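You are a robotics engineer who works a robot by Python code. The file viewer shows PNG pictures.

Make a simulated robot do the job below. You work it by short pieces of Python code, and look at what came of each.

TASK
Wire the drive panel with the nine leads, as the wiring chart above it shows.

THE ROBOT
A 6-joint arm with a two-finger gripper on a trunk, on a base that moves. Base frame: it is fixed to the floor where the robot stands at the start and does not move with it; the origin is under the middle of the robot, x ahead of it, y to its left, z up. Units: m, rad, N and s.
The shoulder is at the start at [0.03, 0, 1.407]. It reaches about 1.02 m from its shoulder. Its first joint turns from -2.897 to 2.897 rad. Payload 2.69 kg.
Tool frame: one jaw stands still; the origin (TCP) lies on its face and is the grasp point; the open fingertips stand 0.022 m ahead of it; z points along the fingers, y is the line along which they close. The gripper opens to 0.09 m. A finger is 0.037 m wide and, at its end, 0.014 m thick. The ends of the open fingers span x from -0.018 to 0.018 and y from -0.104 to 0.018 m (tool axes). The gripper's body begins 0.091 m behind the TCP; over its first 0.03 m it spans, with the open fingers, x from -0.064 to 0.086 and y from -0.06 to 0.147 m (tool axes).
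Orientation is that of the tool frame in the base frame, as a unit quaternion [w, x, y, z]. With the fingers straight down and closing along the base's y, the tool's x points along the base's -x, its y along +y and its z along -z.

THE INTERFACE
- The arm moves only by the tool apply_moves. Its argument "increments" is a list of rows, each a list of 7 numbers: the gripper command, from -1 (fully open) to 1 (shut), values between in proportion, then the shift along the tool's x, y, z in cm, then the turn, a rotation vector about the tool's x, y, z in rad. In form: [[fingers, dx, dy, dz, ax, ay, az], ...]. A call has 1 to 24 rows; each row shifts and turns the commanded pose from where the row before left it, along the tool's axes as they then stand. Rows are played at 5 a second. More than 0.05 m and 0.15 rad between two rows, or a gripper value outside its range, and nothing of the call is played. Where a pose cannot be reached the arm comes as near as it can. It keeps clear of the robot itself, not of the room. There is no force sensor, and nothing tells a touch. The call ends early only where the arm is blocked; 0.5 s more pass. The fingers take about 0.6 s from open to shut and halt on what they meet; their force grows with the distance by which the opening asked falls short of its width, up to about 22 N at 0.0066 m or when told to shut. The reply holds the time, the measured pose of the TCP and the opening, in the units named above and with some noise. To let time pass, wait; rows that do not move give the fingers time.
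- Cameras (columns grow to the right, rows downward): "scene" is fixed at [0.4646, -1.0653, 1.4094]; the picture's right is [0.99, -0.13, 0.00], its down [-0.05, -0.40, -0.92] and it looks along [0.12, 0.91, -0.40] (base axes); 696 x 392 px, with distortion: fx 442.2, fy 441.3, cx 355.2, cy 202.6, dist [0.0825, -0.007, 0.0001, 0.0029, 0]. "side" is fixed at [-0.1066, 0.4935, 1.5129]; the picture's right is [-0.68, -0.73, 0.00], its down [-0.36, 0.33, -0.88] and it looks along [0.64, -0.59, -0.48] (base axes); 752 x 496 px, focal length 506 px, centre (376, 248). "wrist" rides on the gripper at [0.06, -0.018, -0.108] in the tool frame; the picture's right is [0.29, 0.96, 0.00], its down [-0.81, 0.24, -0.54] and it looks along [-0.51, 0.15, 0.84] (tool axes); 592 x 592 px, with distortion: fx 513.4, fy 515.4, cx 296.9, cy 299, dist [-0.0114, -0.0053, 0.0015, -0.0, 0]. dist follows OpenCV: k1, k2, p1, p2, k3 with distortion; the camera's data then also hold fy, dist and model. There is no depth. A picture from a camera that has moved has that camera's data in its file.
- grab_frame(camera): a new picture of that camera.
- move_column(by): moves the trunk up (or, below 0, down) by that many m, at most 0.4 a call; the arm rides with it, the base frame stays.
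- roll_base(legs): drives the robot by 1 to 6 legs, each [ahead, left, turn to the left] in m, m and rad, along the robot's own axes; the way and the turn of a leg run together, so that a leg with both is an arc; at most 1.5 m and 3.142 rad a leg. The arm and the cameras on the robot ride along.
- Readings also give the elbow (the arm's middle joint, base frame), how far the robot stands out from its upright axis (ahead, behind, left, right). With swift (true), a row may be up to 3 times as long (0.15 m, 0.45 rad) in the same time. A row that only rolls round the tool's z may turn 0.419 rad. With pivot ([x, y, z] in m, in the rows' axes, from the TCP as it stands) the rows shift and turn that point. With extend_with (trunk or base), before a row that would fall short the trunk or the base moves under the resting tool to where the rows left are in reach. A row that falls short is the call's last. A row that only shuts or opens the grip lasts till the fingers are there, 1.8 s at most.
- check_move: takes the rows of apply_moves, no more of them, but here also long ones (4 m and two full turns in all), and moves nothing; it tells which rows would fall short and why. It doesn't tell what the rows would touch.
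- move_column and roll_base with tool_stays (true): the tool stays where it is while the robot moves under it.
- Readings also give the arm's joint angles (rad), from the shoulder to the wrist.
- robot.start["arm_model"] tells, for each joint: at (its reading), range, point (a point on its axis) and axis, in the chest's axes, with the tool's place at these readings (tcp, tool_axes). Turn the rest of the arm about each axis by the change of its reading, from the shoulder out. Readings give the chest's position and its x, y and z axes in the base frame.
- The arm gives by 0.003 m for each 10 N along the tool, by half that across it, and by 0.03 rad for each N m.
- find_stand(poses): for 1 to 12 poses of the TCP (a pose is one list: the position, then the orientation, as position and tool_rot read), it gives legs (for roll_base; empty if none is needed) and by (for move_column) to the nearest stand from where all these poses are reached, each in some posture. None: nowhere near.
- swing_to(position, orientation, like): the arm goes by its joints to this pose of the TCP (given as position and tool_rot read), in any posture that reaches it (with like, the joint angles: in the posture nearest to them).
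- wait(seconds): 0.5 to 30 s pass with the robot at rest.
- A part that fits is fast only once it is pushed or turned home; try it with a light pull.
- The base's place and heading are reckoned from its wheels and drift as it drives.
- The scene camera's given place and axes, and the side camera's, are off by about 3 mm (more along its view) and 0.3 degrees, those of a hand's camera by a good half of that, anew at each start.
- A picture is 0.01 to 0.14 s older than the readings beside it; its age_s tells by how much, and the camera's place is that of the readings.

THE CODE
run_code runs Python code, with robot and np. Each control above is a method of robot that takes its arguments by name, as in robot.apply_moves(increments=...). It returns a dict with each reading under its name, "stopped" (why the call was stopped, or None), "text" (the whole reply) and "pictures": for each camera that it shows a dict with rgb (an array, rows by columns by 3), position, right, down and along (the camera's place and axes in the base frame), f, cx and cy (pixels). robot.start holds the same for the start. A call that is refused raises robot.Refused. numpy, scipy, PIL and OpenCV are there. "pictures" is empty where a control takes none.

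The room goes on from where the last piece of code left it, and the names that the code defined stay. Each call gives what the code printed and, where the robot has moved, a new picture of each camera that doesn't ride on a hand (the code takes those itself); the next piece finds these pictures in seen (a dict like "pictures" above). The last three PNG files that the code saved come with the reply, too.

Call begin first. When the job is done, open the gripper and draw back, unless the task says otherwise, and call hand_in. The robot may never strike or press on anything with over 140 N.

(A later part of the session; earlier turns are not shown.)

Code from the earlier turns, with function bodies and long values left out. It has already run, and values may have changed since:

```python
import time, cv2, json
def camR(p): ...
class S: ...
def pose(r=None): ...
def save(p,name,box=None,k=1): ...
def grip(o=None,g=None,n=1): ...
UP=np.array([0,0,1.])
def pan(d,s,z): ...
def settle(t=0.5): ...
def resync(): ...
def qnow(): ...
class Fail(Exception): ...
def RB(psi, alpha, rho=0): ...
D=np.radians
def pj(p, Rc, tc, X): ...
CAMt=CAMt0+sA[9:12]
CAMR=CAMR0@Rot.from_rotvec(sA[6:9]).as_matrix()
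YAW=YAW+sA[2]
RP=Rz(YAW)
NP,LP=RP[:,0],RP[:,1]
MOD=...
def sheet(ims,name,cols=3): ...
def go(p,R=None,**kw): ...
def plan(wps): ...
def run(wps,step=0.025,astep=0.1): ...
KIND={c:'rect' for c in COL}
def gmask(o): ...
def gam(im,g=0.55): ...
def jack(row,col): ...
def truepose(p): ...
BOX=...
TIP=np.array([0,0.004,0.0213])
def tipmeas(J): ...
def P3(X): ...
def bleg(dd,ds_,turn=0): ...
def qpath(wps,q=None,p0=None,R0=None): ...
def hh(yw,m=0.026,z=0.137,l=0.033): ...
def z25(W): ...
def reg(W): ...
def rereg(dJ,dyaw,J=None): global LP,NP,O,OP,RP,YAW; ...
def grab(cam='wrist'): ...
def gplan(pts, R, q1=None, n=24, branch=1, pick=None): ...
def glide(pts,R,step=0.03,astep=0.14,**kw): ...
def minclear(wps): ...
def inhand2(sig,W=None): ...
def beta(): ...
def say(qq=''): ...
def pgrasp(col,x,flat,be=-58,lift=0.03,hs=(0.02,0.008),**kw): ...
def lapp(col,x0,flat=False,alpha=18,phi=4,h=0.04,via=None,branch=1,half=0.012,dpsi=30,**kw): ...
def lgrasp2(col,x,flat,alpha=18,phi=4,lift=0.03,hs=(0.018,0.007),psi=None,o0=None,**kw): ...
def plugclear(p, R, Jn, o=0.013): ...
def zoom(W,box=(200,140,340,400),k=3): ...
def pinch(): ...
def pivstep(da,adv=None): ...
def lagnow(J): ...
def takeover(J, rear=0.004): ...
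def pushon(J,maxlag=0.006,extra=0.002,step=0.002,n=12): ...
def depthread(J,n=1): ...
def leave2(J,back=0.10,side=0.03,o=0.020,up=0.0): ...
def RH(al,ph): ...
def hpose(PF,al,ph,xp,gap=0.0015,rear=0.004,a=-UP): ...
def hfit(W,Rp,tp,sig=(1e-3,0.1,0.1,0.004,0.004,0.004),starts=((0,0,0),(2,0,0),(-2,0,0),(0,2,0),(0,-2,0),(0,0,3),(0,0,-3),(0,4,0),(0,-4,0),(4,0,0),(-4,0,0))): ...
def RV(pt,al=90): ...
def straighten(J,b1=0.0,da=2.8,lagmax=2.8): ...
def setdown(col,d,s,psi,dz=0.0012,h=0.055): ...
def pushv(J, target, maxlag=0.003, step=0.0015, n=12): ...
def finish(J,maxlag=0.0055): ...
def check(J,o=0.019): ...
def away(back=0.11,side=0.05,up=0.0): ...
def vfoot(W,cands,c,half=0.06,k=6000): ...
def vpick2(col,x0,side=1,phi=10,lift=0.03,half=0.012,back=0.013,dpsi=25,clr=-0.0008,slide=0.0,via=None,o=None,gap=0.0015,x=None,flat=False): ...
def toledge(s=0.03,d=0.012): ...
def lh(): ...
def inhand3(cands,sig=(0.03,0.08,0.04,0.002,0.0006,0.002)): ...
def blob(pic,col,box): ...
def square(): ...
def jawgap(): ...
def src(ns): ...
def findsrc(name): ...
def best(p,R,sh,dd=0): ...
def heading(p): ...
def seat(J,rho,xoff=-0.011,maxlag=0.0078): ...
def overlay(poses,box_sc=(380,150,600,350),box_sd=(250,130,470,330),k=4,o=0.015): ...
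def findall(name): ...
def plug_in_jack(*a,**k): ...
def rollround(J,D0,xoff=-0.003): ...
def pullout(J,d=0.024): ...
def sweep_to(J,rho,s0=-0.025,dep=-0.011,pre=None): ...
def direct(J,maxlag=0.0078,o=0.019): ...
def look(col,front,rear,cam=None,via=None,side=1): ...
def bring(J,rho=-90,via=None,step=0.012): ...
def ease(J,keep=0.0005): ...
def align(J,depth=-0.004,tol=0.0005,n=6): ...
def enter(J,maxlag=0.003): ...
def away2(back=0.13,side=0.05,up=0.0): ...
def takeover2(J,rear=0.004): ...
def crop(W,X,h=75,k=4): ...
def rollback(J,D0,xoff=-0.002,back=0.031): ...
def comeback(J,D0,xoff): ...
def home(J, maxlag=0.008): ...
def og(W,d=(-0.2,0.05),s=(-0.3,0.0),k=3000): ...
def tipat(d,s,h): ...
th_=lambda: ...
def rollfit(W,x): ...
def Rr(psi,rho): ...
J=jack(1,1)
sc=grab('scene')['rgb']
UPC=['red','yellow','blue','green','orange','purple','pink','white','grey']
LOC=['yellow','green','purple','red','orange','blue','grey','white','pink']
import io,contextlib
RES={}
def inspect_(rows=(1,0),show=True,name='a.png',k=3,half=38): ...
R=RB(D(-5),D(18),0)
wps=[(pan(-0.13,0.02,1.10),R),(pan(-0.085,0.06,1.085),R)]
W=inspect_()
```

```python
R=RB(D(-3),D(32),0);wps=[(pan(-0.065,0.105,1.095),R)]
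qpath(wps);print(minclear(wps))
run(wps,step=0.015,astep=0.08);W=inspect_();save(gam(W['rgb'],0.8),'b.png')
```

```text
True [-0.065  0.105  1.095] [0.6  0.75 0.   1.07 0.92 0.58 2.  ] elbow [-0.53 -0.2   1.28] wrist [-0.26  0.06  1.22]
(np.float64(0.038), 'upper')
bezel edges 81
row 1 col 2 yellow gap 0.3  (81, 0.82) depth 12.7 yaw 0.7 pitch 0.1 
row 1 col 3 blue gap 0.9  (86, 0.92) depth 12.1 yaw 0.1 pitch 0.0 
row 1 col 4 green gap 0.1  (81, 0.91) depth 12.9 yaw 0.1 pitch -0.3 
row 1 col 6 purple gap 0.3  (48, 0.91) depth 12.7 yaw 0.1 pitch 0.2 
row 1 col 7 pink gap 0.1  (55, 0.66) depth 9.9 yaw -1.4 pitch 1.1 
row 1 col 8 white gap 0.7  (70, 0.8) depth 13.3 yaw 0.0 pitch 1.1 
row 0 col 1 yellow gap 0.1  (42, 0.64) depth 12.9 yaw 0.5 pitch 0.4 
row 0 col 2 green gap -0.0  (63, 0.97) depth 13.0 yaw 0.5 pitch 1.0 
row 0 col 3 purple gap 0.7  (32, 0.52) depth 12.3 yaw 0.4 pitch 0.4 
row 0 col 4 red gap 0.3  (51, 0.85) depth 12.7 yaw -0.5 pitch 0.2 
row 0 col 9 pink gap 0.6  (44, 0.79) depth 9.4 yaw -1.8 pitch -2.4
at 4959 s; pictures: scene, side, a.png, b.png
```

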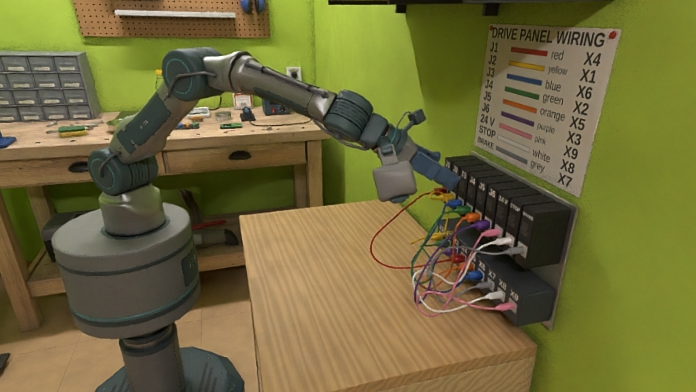

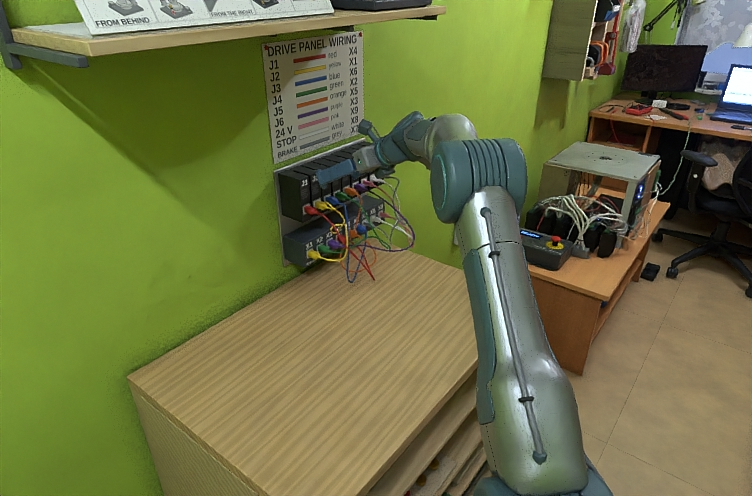

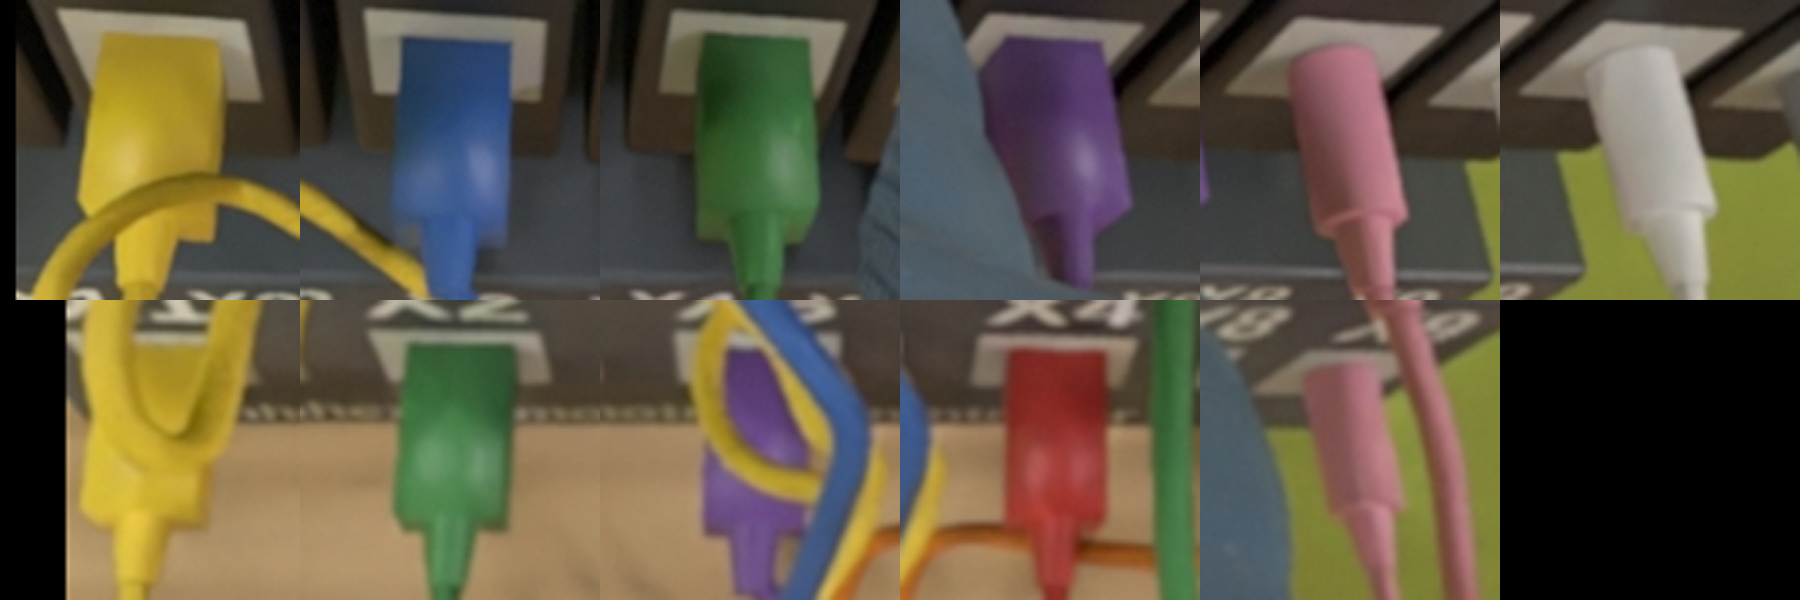

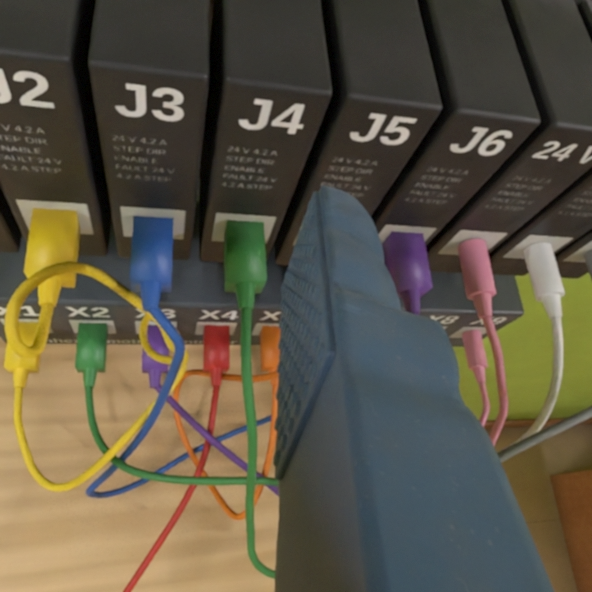

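```python
print(BOX)
for al in(50,60):
  for ps in(-3,10):
    R=RB(D(ps),D(al),0);wps=[(pan(-0.07,0.09,1.095),R),(pan(-0.035,0.09,1.08),R)]
    print(al,ps);qpath(wps);print(minclear(wps),P3(wps[-1][0]+R@CAMt).round(3))
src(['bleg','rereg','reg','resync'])
```

```text
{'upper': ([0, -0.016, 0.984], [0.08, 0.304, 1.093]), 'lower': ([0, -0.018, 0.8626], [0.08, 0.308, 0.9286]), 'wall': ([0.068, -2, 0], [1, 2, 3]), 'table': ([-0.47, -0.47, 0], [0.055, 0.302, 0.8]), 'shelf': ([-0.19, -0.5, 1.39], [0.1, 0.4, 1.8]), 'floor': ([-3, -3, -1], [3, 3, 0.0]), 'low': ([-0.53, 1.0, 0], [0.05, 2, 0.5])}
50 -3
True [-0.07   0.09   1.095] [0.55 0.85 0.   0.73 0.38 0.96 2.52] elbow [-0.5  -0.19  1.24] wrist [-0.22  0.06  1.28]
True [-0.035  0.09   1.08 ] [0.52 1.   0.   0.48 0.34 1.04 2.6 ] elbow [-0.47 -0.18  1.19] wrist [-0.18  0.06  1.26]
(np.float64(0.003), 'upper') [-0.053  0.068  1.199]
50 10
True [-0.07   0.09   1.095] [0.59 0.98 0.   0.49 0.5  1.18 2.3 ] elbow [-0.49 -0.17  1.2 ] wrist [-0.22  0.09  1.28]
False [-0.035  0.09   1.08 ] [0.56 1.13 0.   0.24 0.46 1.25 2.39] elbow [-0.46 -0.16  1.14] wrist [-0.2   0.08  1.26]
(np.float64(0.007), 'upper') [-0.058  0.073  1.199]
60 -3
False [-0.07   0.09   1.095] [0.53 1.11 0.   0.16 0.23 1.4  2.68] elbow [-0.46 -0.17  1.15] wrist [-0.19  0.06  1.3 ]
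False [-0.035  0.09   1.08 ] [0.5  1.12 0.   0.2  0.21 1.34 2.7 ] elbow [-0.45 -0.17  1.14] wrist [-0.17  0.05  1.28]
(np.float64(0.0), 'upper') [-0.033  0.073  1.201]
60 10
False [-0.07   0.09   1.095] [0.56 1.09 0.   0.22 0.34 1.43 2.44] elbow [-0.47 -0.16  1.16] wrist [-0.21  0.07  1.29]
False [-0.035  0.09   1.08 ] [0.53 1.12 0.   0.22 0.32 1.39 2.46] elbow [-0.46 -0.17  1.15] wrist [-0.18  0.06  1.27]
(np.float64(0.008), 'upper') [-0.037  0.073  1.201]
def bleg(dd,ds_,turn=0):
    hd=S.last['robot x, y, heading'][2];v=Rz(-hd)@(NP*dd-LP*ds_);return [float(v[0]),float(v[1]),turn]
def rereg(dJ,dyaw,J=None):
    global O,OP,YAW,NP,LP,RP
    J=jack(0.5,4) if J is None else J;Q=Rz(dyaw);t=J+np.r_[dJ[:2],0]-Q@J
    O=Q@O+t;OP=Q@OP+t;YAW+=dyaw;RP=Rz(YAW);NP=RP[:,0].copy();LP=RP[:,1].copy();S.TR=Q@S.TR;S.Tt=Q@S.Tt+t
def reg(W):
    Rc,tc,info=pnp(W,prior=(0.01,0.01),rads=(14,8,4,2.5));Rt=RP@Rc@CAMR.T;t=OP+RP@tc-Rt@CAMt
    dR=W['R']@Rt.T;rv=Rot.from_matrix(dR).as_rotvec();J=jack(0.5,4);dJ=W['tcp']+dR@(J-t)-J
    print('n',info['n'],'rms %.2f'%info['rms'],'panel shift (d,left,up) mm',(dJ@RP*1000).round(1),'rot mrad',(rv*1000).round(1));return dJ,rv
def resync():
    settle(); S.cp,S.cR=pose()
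at 4959 s; pictures: none, as the robot has not moved
```

```python
R=RB(D(12),D(20),0)
run([(pan(-0.12,0.06,1.13),S.cR),(pan(-0.20,-0.10,1.15),R)],step=0.02,astep=0.08);settle()
print({k:v for k,v in S.last.items() if k not in('pictures','text')})
r=robot.roll_base(legs=[bleg(0,0.30)]);print(r['stopped'],r['robot x, y, heading']);S.last=r
resync();print(P3(S.cp).round(3),qnow().round(2))
W=grab();dJ,rv=reg(W);save(W['rgb'],'a.png')
```

```text
{'stopped': None, 'clock': 4962.1, 'position': [0.5946, -0.0564, 1.1511], 'tool_rot': [-0.064, 0.817, 0.082, 0.568], 'opening': 0.0902, 'joint angles': [0.609, 0.206, 0.0, 1.909, 1.621, 0.757, 1.155], 'elbow': [0.0915, 0.09, 1.397], 'trunk travel left (down, up)': [-0.076, 0.464], 'robot x, y, heading': [-0.0354, 0.1567, 0.002], 'stands out': [0.656, 0.27, 0.27, 0.402], 'chest position': [-0.034, 0.1585, 1.0061], 'chest axes': [[1.0, 0.0042, -0.0022], [-0.0042, 1.0, 0.0011], [0.0022, -0.0011, 1.0]]}
None [0.0164, -0.14, 0.018]
[-0.188  0.199  1.151] [0.61 0.2  0.   1.91 1.62 0.75 1.16]
n 137 rms 0.19 panel shift (d,left,up) mm [-0.7  1.3  0.2] rot mrad [ 1.4 -0.8  1.8]
at 4965 s; pictures: scene, side, a.png
```

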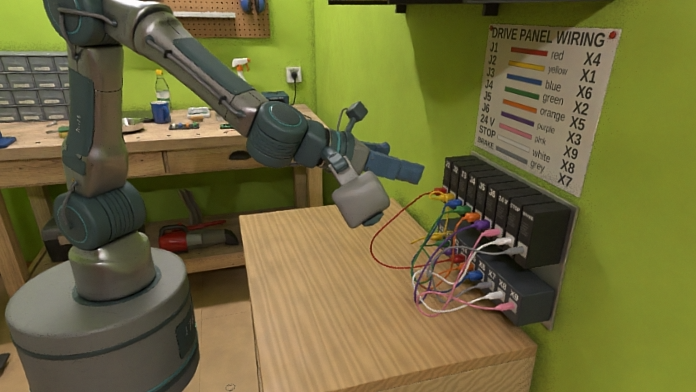

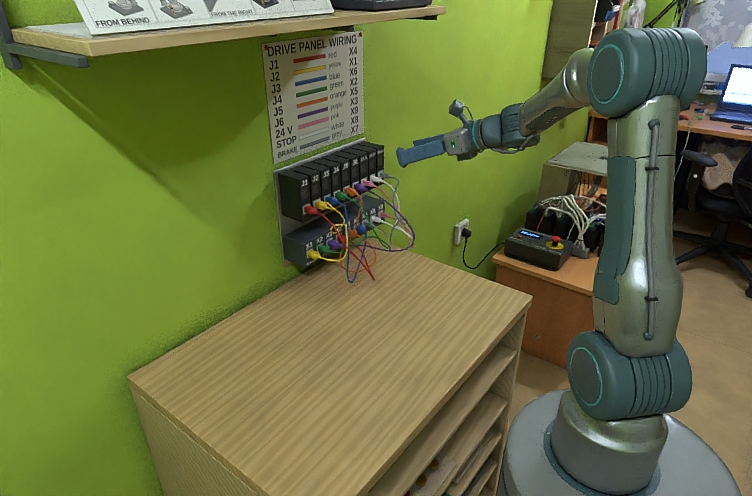

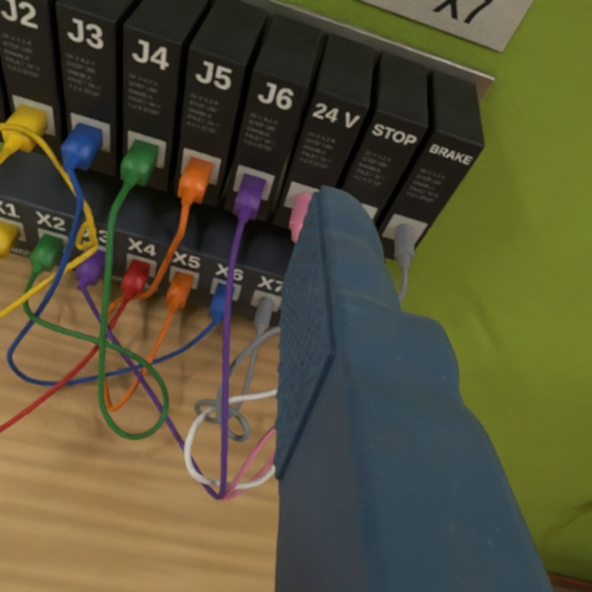

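```python
rereg(dJ,rv[2])
R=RB(D(-3),D(28),0);wps=[(pan(-0.12,0.27,1.13),R),(pan(-0.075,0.285,1.095),R)]
qpath(wps);print(minclear(wps))
run(wps,step=0.015,astep=0.08);W=inspect_();save(gam(W['rgb'],0.8),'b.png')
```

```text
True [-0.12  0.27  1.13] [0.51 0.37 0.   1.66 1.39 0.39 1.55] elbow [-0.6   0.    1.37] wrist [-0.32  0.22  1.24]
True [-0.075  0.285  1.095] [0.48 0.5  0.   1.54 1.44 0.37 1.51] elbow [-0.56  0.03  1.34] wrist [-0.28  0.24  1.21]
(np.float64(0.048), 'upper')
bezel edges 92
row 1 col 7 pink gap 1.8  (72, 0.79) depth 8.2 yaw 0.5 pitch -1.5 
row 1 col 8 white gap 1.1  (71, 0.81) depth 12.9 yaw 0.0 pitch -0.5 
row 1 col 9 grey gap 0.2  (65, 0.77) depth 9.8 yaw 1.3 pitch 1.9 
row 0 col 7 grey gap -2.4  (38, 0.58) depth 12.4 yaw -0.0 pitch -0.1 
row 0 col 8 white gap 1.0  (49, 0.75) depth 13.0 yaw 0.2 pitch -3.1 
row 0 col 9 pink gap 0.4  (50, 0.82) depth 9.6 yaw -0.5 pitch -1.1
at 4968 s; pictures: scene, side, a.png, b.png
```

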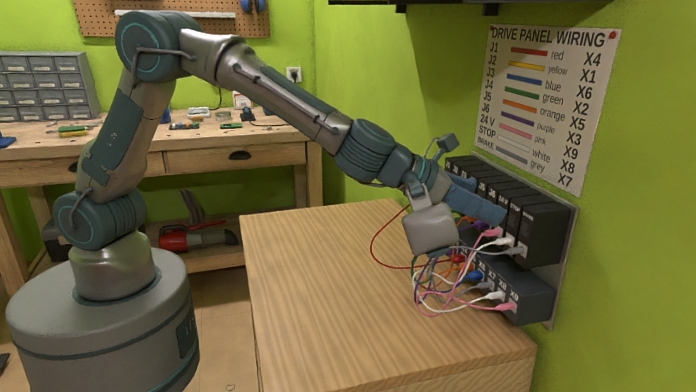

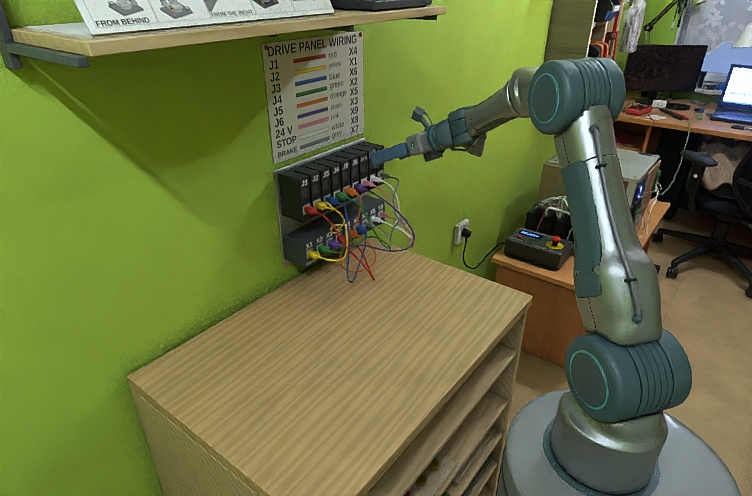

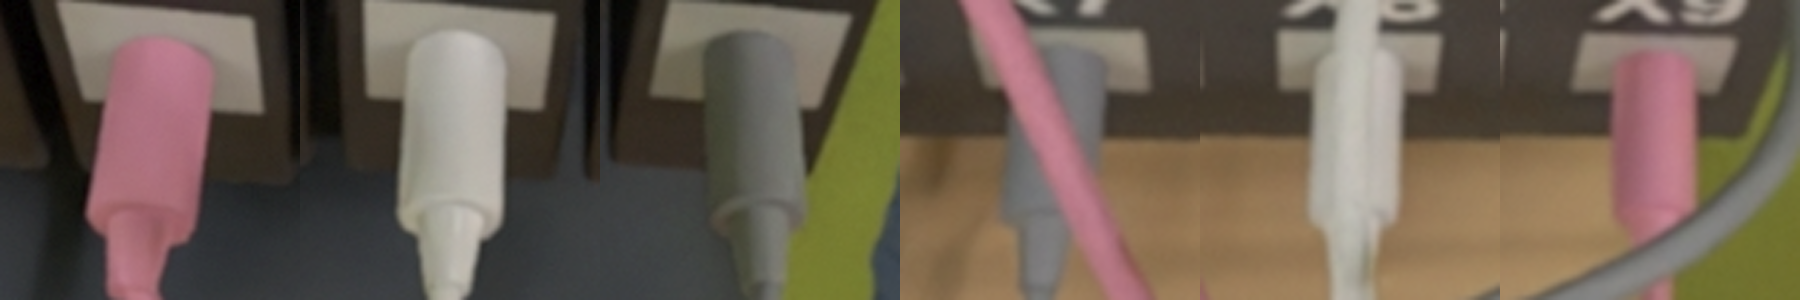

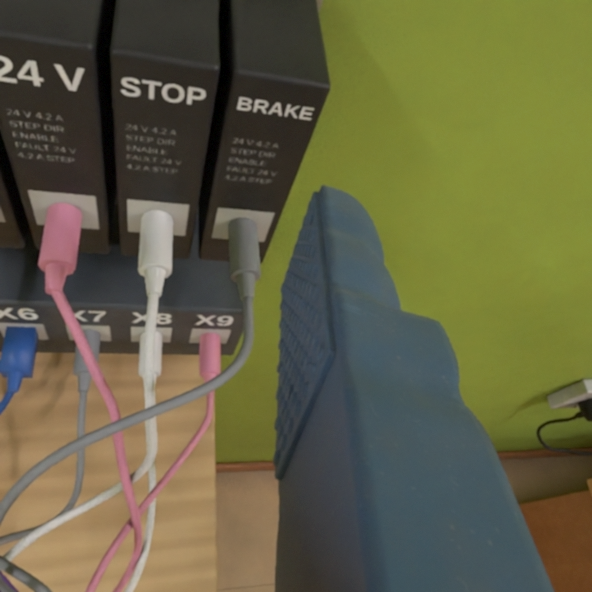

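```python
for al in(62,70):
    R=RB(D(10),D(al),0);wps=[(pan(-0.09,0.27,1.10),RB(D(5),D(45),0)),(pan(-0.06,0.275,1.09),R),(pan(-0.038,0.275,1.075),R),(pan(-0.038,0.17,1.075),R),(pan(-0.038,0.09,1.085),R)]
    print(al);qpath(wps);print(minclear(wps),P3(wps[-1][0]+R@CAMt).round(3))
```

```text
62
True [-0.09  0.27  1.1 ] [0.48 0.53 0.   1.33 0.63 0.68 2.21] elbow [-0.55  0.03  1.34] wrist [-0.26  0.25  1.27]
True [-0.06   0.275  1.09 ] [0.43 0.79 0.   0.79 0.29 1.16 2.49] elbow [-0.48  0.07  1.26] wrist [-0.17  0.27  1.3 ]
True [-0.038  0.275  1.075] [0.41 0.87 0.   0.69 0.28 1.18 2.52] elbow [-0.46  0.07  1.24] wrist [-0.15  0.27  1.29]
True [-0.038  0.17   1.075] [0.28 0.66 0.   1.06 0.24 0.99 2.62] elbow [-0.49  0.01  1.3 ] wrist [-0.15  0.17  1.29]
True [-0.038  0.09   1.085] [0.16 0.57 0.   1.19 0.19 0.92 2.74] elbow [-0.51 -0.03  1.33] wrist [-0.15  0.09  1.3 ]
(np.float64(0.011), 'upper') [-0.035  0.073  1.206]
70
True [-0.09  0.27  1.1 ] [0.48 0.53 0.   1.33 0.63 0.68 2.21] elbow [-0.55  0.03  1.34] wrist [-0.26  0.25  1.27]
True [-0.06   0.275  1.09 ] [0.41 0.96 0.   0.44 0.19 1.45 2.58] elbow [-0.45  0.08  1.21] wrist [-0.14  0.27  1.31]
False [-0.038  0.275  1.075] [0.39 0.94 0.   0.53 0.18 1.37 2.59] elbow [-0.45  0.07  1.22] wrist [-0.13  0.27  1.29]
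True [-0.038  0.17   1.075] [0.26 0.76 0.   0.84 0.15 1.22 2.7 ] elbow [-0.46  0.02  1.27] wrist [-0.12  0.17  1.3 ]
True [-0.038  0.09   1.085] [0.15 0.66 0.   1.   0.11 1.15 2.81] elbow [-0.48 -0.03  1.3 ] wrist [-0.12  0.09  1.31]
(np.float64(0.013), 'upper') [-0.018  0.073  1.205]
at 4968 s; pictures: none, as the robot has not moved
```

```python
R=RB(D(10),D(66),0);wps=[(pan(-0.09,0.27,1.10),RB(D(5),D(45),0)),(pan(-0.06,0.27,1.09),R),(pan(-0.039,0.27,1.072),R)]
qpath(wps);print(minclear(wps))
run(wps,step=0.012,astep=0.06);W=inspect_();save(gam(W['rgb'],0.8),'b.png')
```

```text
True [-0.09  0.27  1.1 ] [0.48 0.53 0.   1.33 0.63 0.68 2.21] elbow [-0.55  0.03  1.34] wrist [-0.26  0.25  1.27]
True [-0.06  0.27  1.09] [0.41 0.84 0.   0.68 0.23 1.27 2.54] elbow [-0.47  0.07  1.25] wrist [-0.16  0.27  1.31]
True [-0.039  0.27   1.072] [0.4  0.92 0.   0.56 0.23 1.3  2.57] elbow [-0.45  0.07  1.22] wrist [-0.14  0.27  1.29]
(np.float64(0.013), 'upper')
bezel edges 8
row 1 col 7 pink gap 0.1  (81, 0.64) depth 9.9 yaw 1.5 pitch -6.7 
row 1 col 8 white gap -0.5  (74, 0.56) depth 14.5 yaw 0.2 pitch -0.6 
row 0 col 5 orange gap -0.2  (32, 0.42) depth 13.2 yaw 1.5 pitch -2.7 
row 0 col 6 blue gap 0.3  (52, 0.74) depth 12.7 yaw 0.1 pitch 0.9 
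row 0 col 7 grey gap -1.8  (45, 0.61) depth 11.8 yaw 1.8 pitch -5.2 
row 0 col 8 white gap 1.2  (14, 0.18) depth 12.8 yaw -2.6 pitch -0.1 
row 0 col 9 pink gap -1.4  (22, 0.41) depth 11.4 yaw 3.5 pitch -4.7
at 4972 s; pictures: scene, side, a.png, b.png
```

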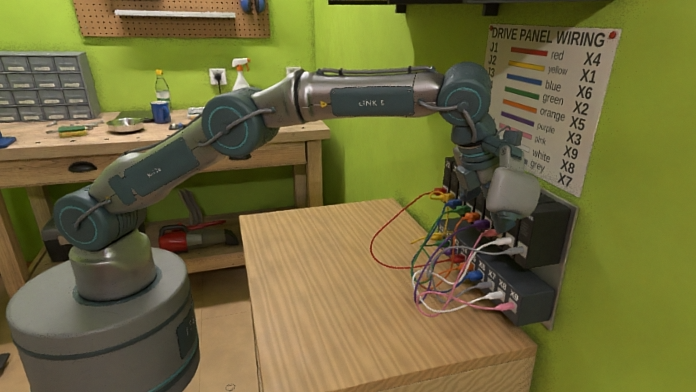

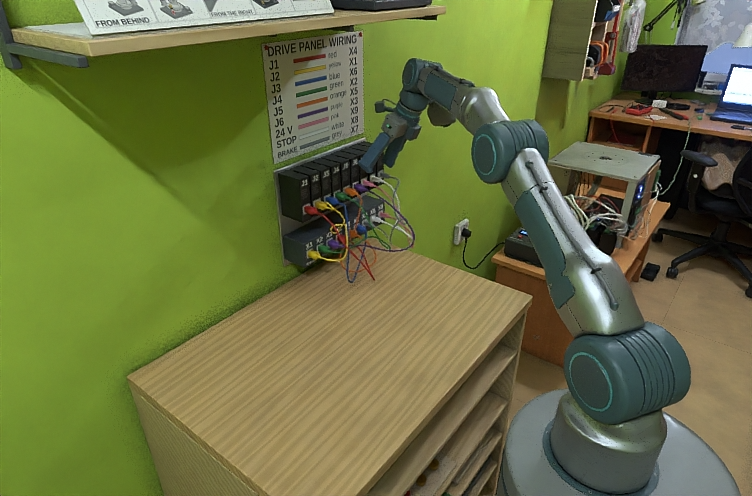

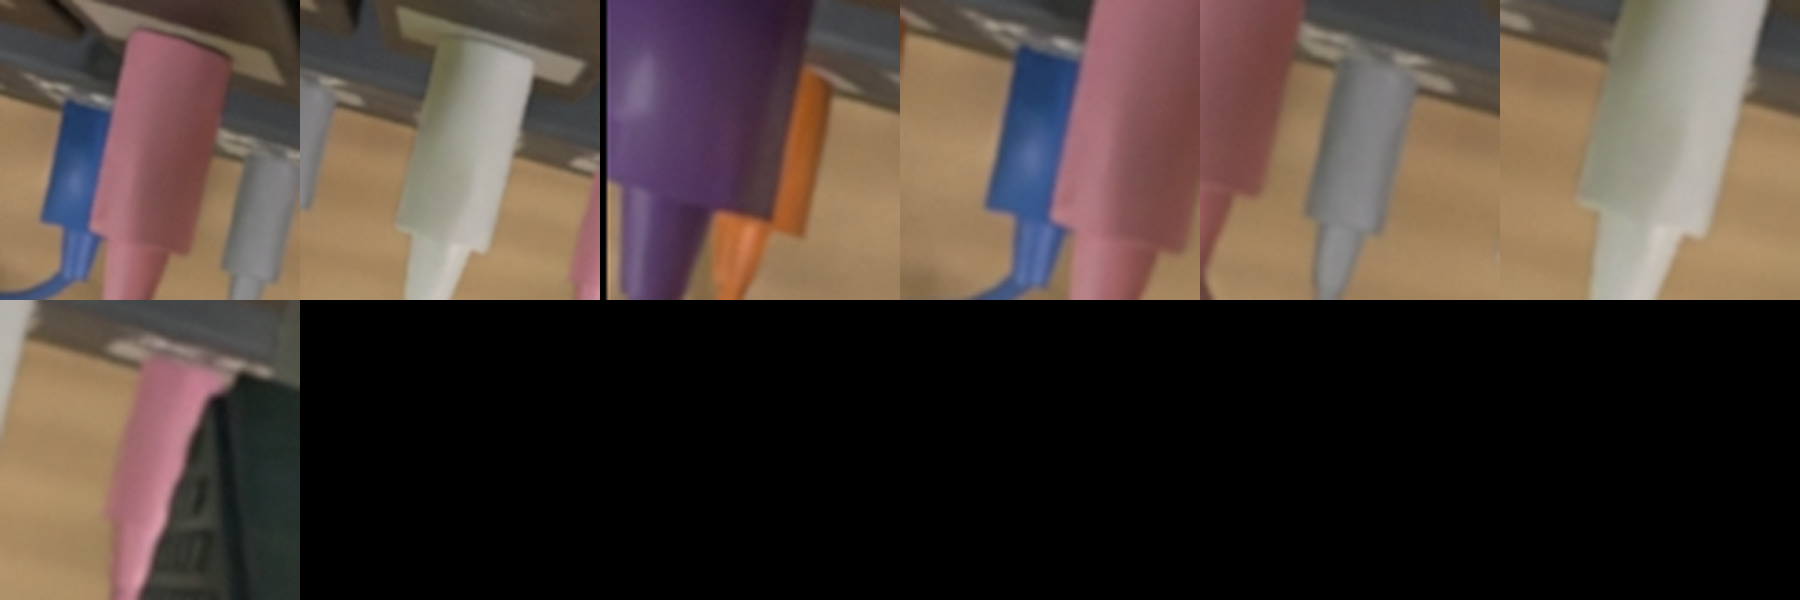

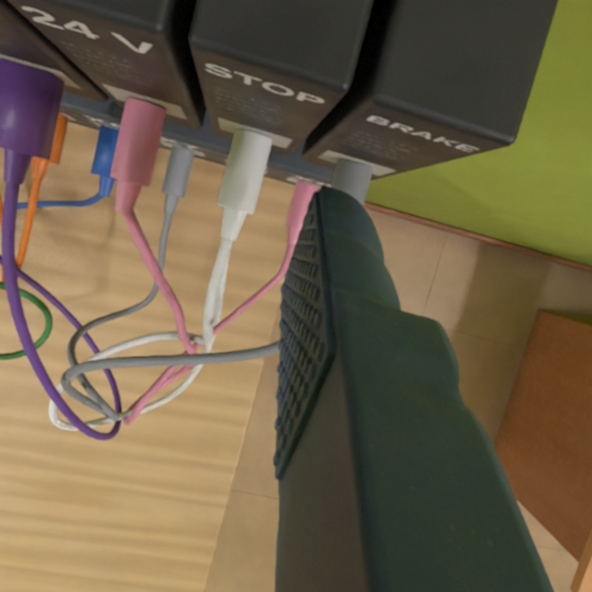

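```python
R=RB(D(10),D(66),0);ST={}
for c in range(9,0,-1):
    s_=(c-1)*0.036+0.036
    p=pan(-0.040,min(s_,0.324),1.088)
    Rr_=R if c<8 else RB(D(10),D(62),0)
    try: go(p,Rr_,step=0.012,astep=0.05)
    except Fail as ex: print(c,ex);continue
    settle();ST[c]=grab()
def rect_face(W,c,r=1,k=14,tt=None):
    # picture resampled onto the horizontal plane through the plug's top
    J_=jack(r,c);a=np.arange(-16,16,1/k)/1000;b=np.arange(-5,30,1/k)/1000
    X=J_+UP*0.0065-LP*a[None,:,None]-NP*b[:,None,None];uu=pj(W,camR(W),W['position'],X.reshape(-1,3)).reshape(len(b),len(a),2).astype(np.float32)
    return cv2.remap(gam(W['rgb'],0.7),uu[...,0],uu[...,1],cv2.INTER_CUBIC)
sheet([rect_face(ST[c],c,k=11) for c in sorted(ST)],'a.png',cols=5)
print({c:P3(ST[c]['position']).round(3) for c in ST})
```

```text
9 path not ok [0.4746 0.99   0.     0.4184 0.2865 1.3349 2.5013]
{8: array([-0.038,  0.271,  1.211]), 7: array([-0.03 ,  0.237,  1.208]), 6: array([-0.029,  0.198,  1.209]), 5: array([-0.028,  0.164,  1.209]), 4: array([-0.028,  0.126,  1.209]), 3: array([-0.029,  0.091,  1.21 ]), 2: array([-0.03 ,  0.055,  1.21 ]), 1: array([-0.029,  0.019,  1.21 ])}
at 4987 s; pictures: scene, side, a.png
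```

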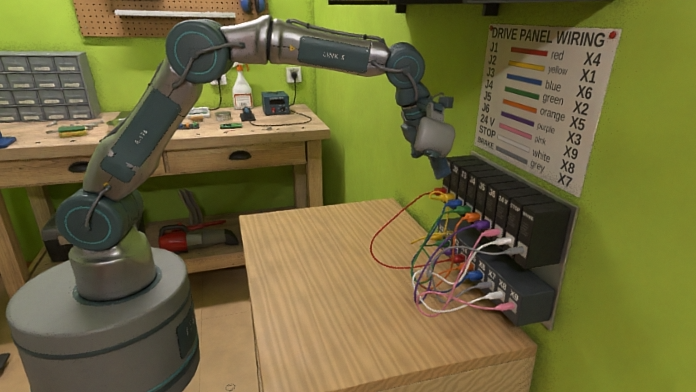

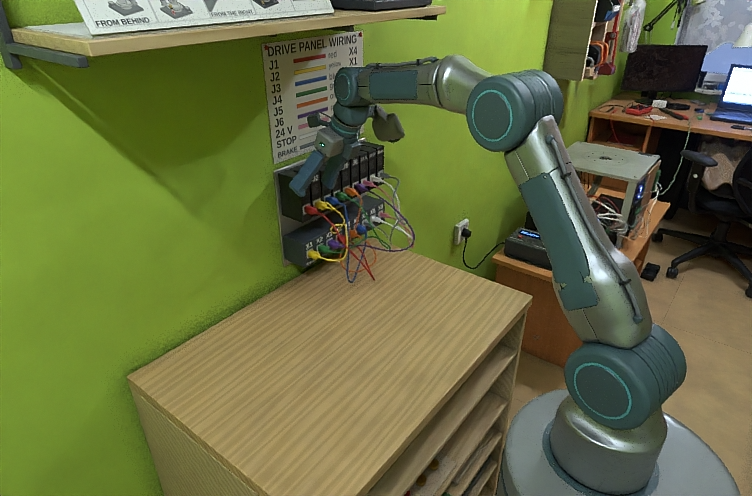

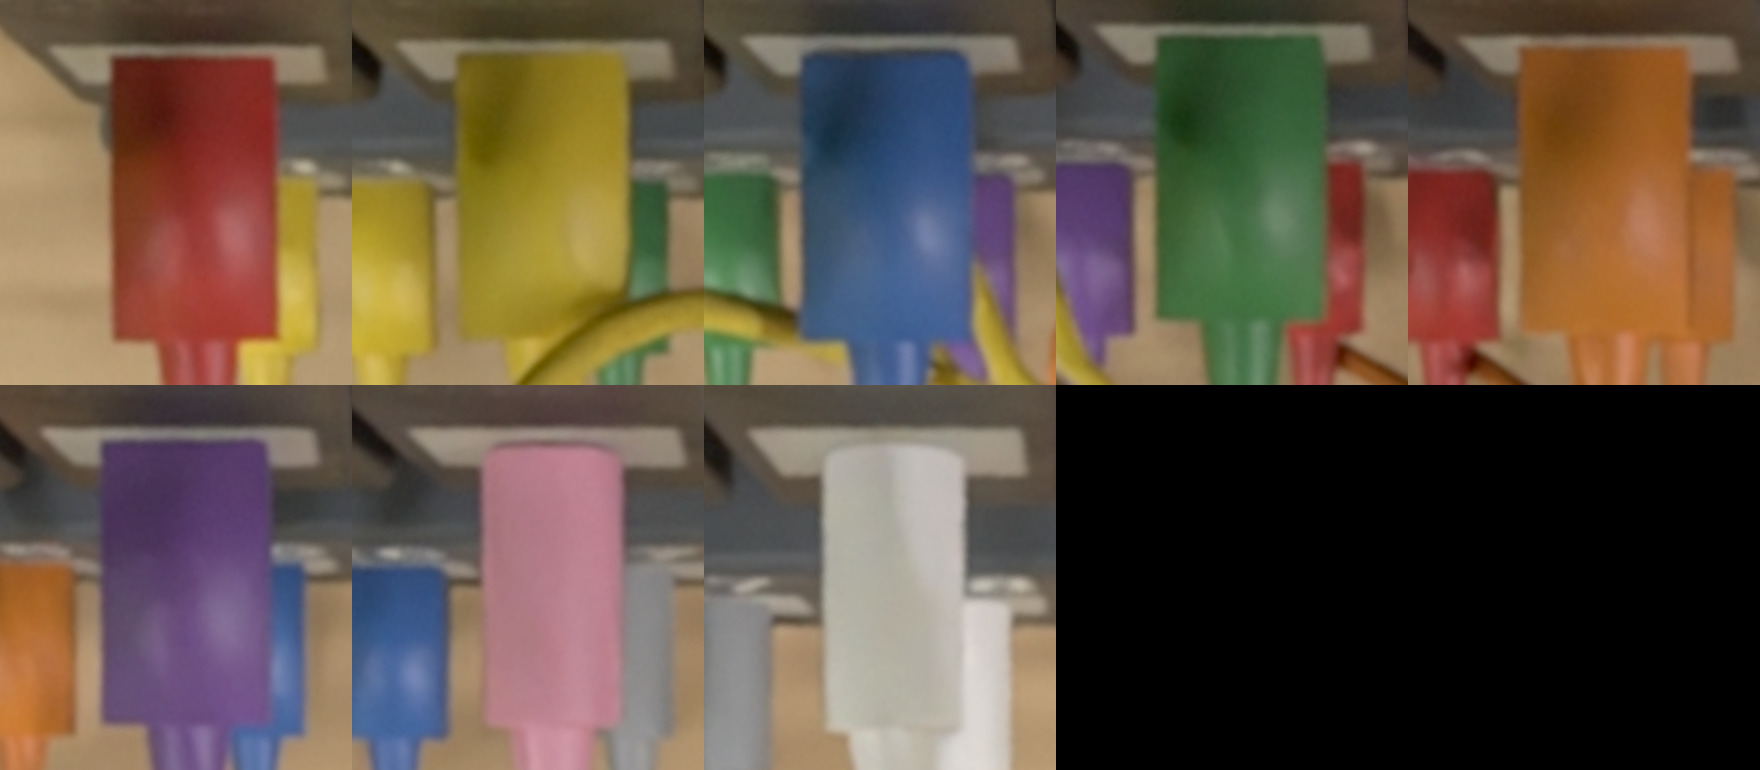

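```python
print(TIP)
TIP=np.array([-0.010,0.0,0.022])
def tp(J_,R,in_,left=-0.005,up=0.0): return J_+RP@[in_,left,up]-R@TIP
J=jack(1,3);R=RB(YAW,D(8),0)
wps=[(pan(-0.07,0.05,1.10),RB(D(10),D(55),0)),(pan(-0.10,0.07,1.10),RB(D(10),D(25),0)),(tp(J,R,-0.045,up=0.045),R),(tp(J,R,-0.034,up=0.02),R),(tp(J,R,-0.033),R),(tp(J,R,-0.02),R)]
qpath(wps);print(minclear(wps))
J7=jack(1,7);qpath([(tp(J7,R,-0.045,up=0.045),R),(tp(J7,R,-0.02),R)],q=plan(wps[:3])[1],p0=wps[2][0],R0=R)
```

```text
[0.     0.004  0.0213]
True [-0.07  0.05  1.1 ] [0.13 0.39 0.   1.48 0.26 0.7  2.7 ] elbow [-0.56 -0.06  1.37] wrist [-0.21  0.05  1.29]
True [-0.1   0.07  1.1 ] [0.24 0.25 0.   1.95 1.99 0.4  0.95] elbow [-0.61 -0.06  1.39] wrist [-0.32  0.07  1.2 ]
True [-0.065  0.077  1.073] [0.25 0.43 0.   1.99 2.56 0.79 0.38] elbow [-0.56 -0.03  1.36] wrist [-0.3   0.08  1.11]
True [-0.054  0.077  1.048] [0.24 0.49 0.   1.97 2.59 0.82 0.34] elbow [-0.54 -0.03  1.35] wrist [-0.29  0.08  1.08]
True [-0.053  0.077  1.028] [0.24 0.53 0.   1.98 2.61 0.86 0.31] elbow [-0.52 -0.02  1.34] wrist [-0.29  0.08  1.06]
True [-0.04   0.077  1.028] [0.23 0.55 0.   1.94 2.62 0.84 0.32] elbow [-0.52 -0.02  1.33] wrist [-0.28  0.08  1.06]
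(np.float64(0.016), 'upper')
True [-0.065  0.221  1.073] [0.49 0.57 0.   1.74 2.2  0.83 0.65] elbow [-0.54  0.04  1.33] wrist [-0.3   0.22  1.11]
True [-0.04   0.221  1.028] [0.46 0.67 0.   1.69 2.26 0.85 0.58] elbow [-0.51  0.05  1.3 ] wrist [-0.28  0.22  1.06]
at 4987 s; pictures: none, as the robot has not moved
```

```python
run(wps[:3],step=0.012,astep=0.07);grip(0.016,n=3);S.cp=pose()[0].copy() if np.linalg.norm(S.cp-pose()[0])>0.003 else S.cp
e=tipmeas(J);go(S.cp+RP@(np.array([-0.036,-0.0055,0.018])-e),step=0.005);e=tipmeas(J);W1=S.W
go(S.cp+RP@(np.array([-0.033,-0.0052,0.0])-e),step=0.004);e=tipmeas(J)
sc=grab('scene')['rgb']
sheet([gam(W1['rgb'],0.7),gam(S.W['rgb'],0.7),cv2.resize(sc[150:290,370:510],None,fx=4,fy=4,interpolation=cv2.INTER_CUBIC)],'a.png')
```

```text
jaw tip (in,left,up) [-43.8  -5.5  45.2] n 91 cmd in -45.0
jaw tip (in,left,up) [-36.1  -5.5  17.7] n 100 cmd in -37.2
jaw tip (in,left,up) [-32.3  -4.4   0.3] n 111 cmd in -34.1
at 4997 s; pictures: scene, side, a.png
```

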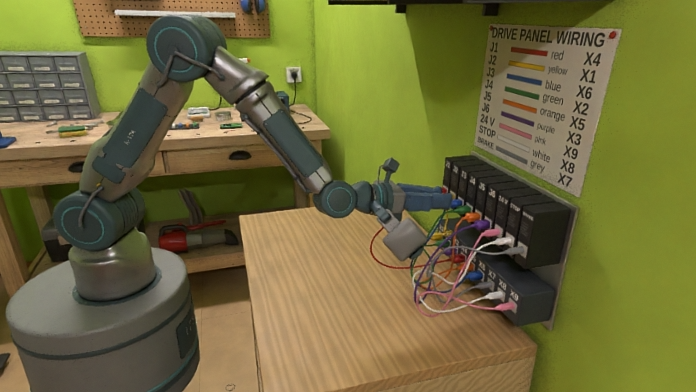

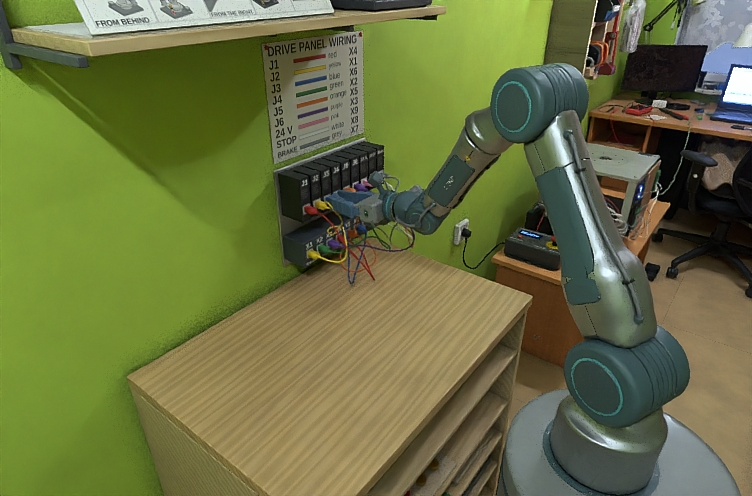

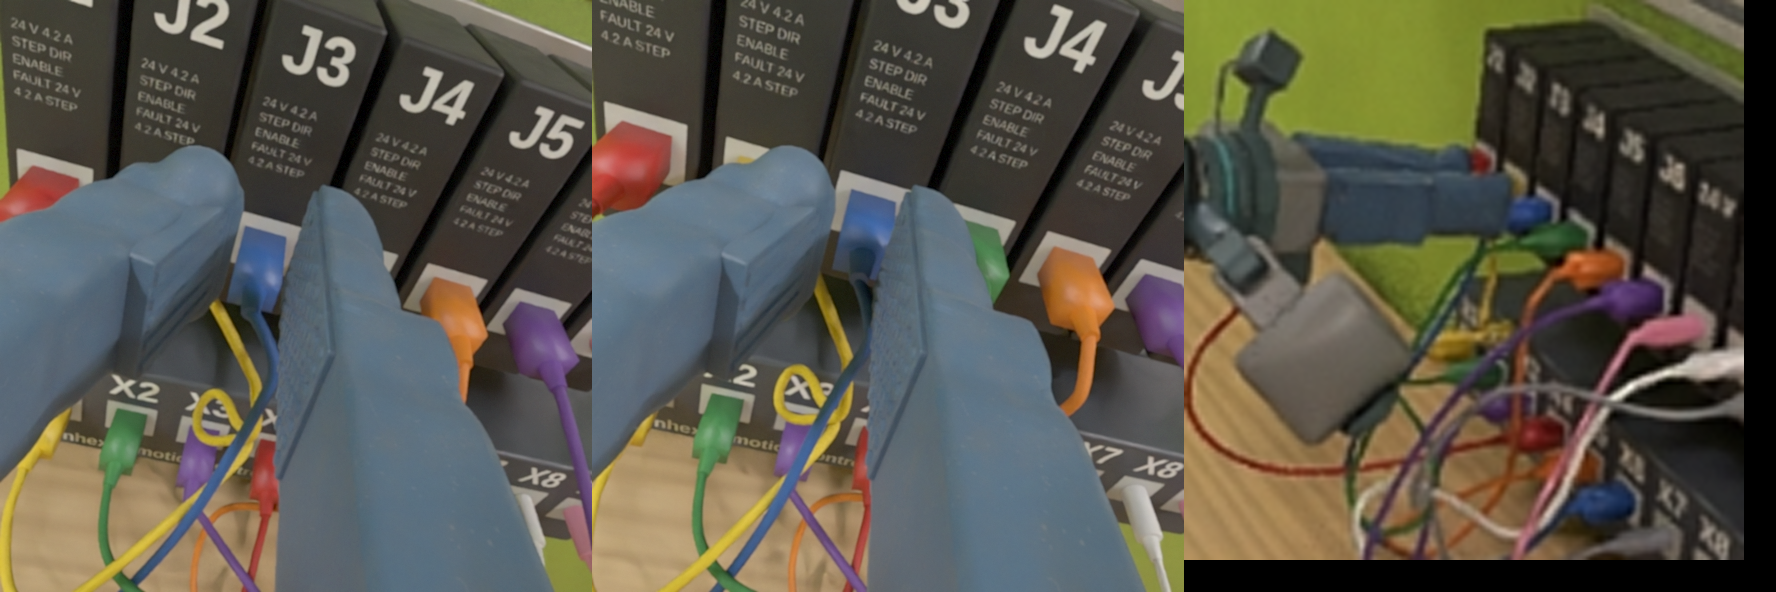

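```python
def press2(J,left=-0.0038,start=0.030,maxlag=0.0055,dmin=0.0235):
    e=tipmeas(J);go(S.cp+RP@(np.array([-start,left,0])-e),step=0.002);e=tipmeas(J);c0=S.cp.copy();d0=e[0];ims=[zoom(S.W)]
    for i in range(1,12):
        go(c0+NP*0.0015*i,step=0.002);e=tipmeas(J);lag=d0+0.0015*i-e[0];print('   lag %.1f'%(lag*1000))
        if lag>maxlag or -e[0]<dmin: break
    ims.append(zoom(S.W));go(c0-NP*0.002,step=0.003);tipmeas(J);ims.append(zoom(S.W));sheet(ims,'a.png')
press2(J)
```

```text
jaw tip (in,left,up) [-32.3  -4.4   0.3] n 111 cmd in -34.1
jaw tip (in,left,up) [-30.7  -4.3  -0.1] n 111 cmd in -31.8
jaw tip (in,left,up) [-29.2  -3.9  -0.1] n 108 cmd in -30.3
   lag -0.0
jaw tip (in,left,up) [-27.6  -3.9   0.7] n 104 cmd in -28.8
   lag -0.1
jaw tip (in,left,up) [-26.9  -4.9   1. ] n 105 cmd in -27.3
   lag 0.8
jaw tip (in,left,up) [-26.5  -5.3   1.2] n 101 cmd in -25.8
   lag 1.8
jaw tip (in,left,up) [-26.4  -5.3   1.2] n 105 cmd in -24.3
   lag 3.2
jaw tip (in,left,up) [-25.4  -6.    1.3] n 100 cmd in -22.8
   lag 3.8
jaw tip (in,left,up) [-25.4  -6.    1.2] n 101 cmd in -21.3
   lag 5.2
jaw tip (in,left,up) [-25.2  -5.8   1.3] n 101 cmd in -19.8
   lag 6.6
jaw tip (in,left,up) [-33.4  -4.3  -0.1] n 110 cmd in -33.8
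at 5009 s; pictures: scene, side, a.png
```

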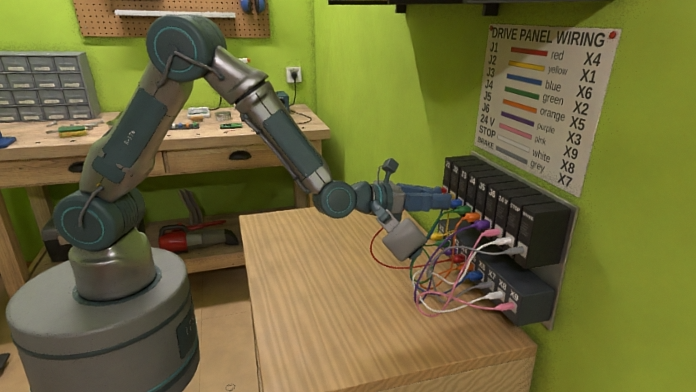

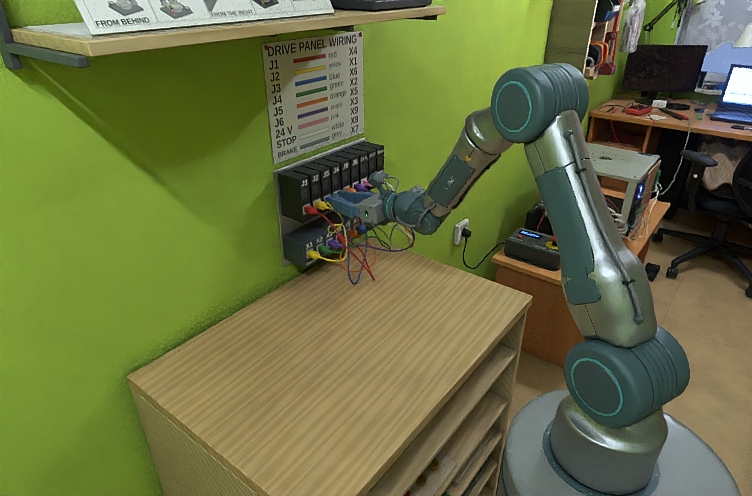

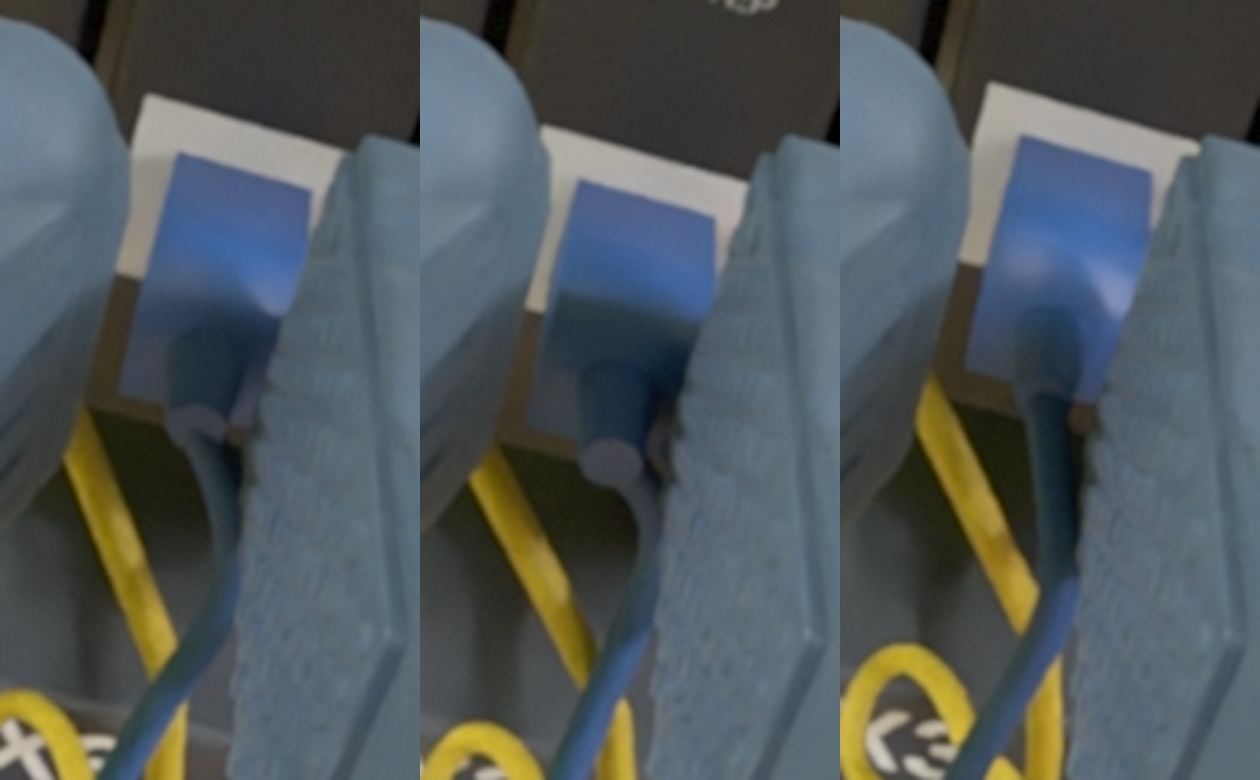

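```python
RL=RB(YAW,D(8),0);RS=RB(D(10),D(66),0)
def to_steep(s_):
    grip(0.09,n=2)
    run([(pan(-0.10,s_,1.10),RB(D(10),D(25),0)),(pan(-0.07,s_,1.10),RB(D(10),D(55),0)),(pan(-0.040,s_,1.088),RS)],step=0.012,astep=0.07);settle()
go(S.cp-NP*0.004+UP*0.02,step=0.005);go(S.cp-NP*0.01+UP*0.03,step=0.008)
to_steep(0.108);Wb=grab()
sheet([rect_face(ST[3],3,k=18),rect_face(Wb,3,k=18),rect_face(Wb,4,k=18)],'a.png');print(P3(Wb['position']).round(3))
```

```text
[-0.028  0.091  1.209]
at 5017 s; pictures: scene, side, a.png
```

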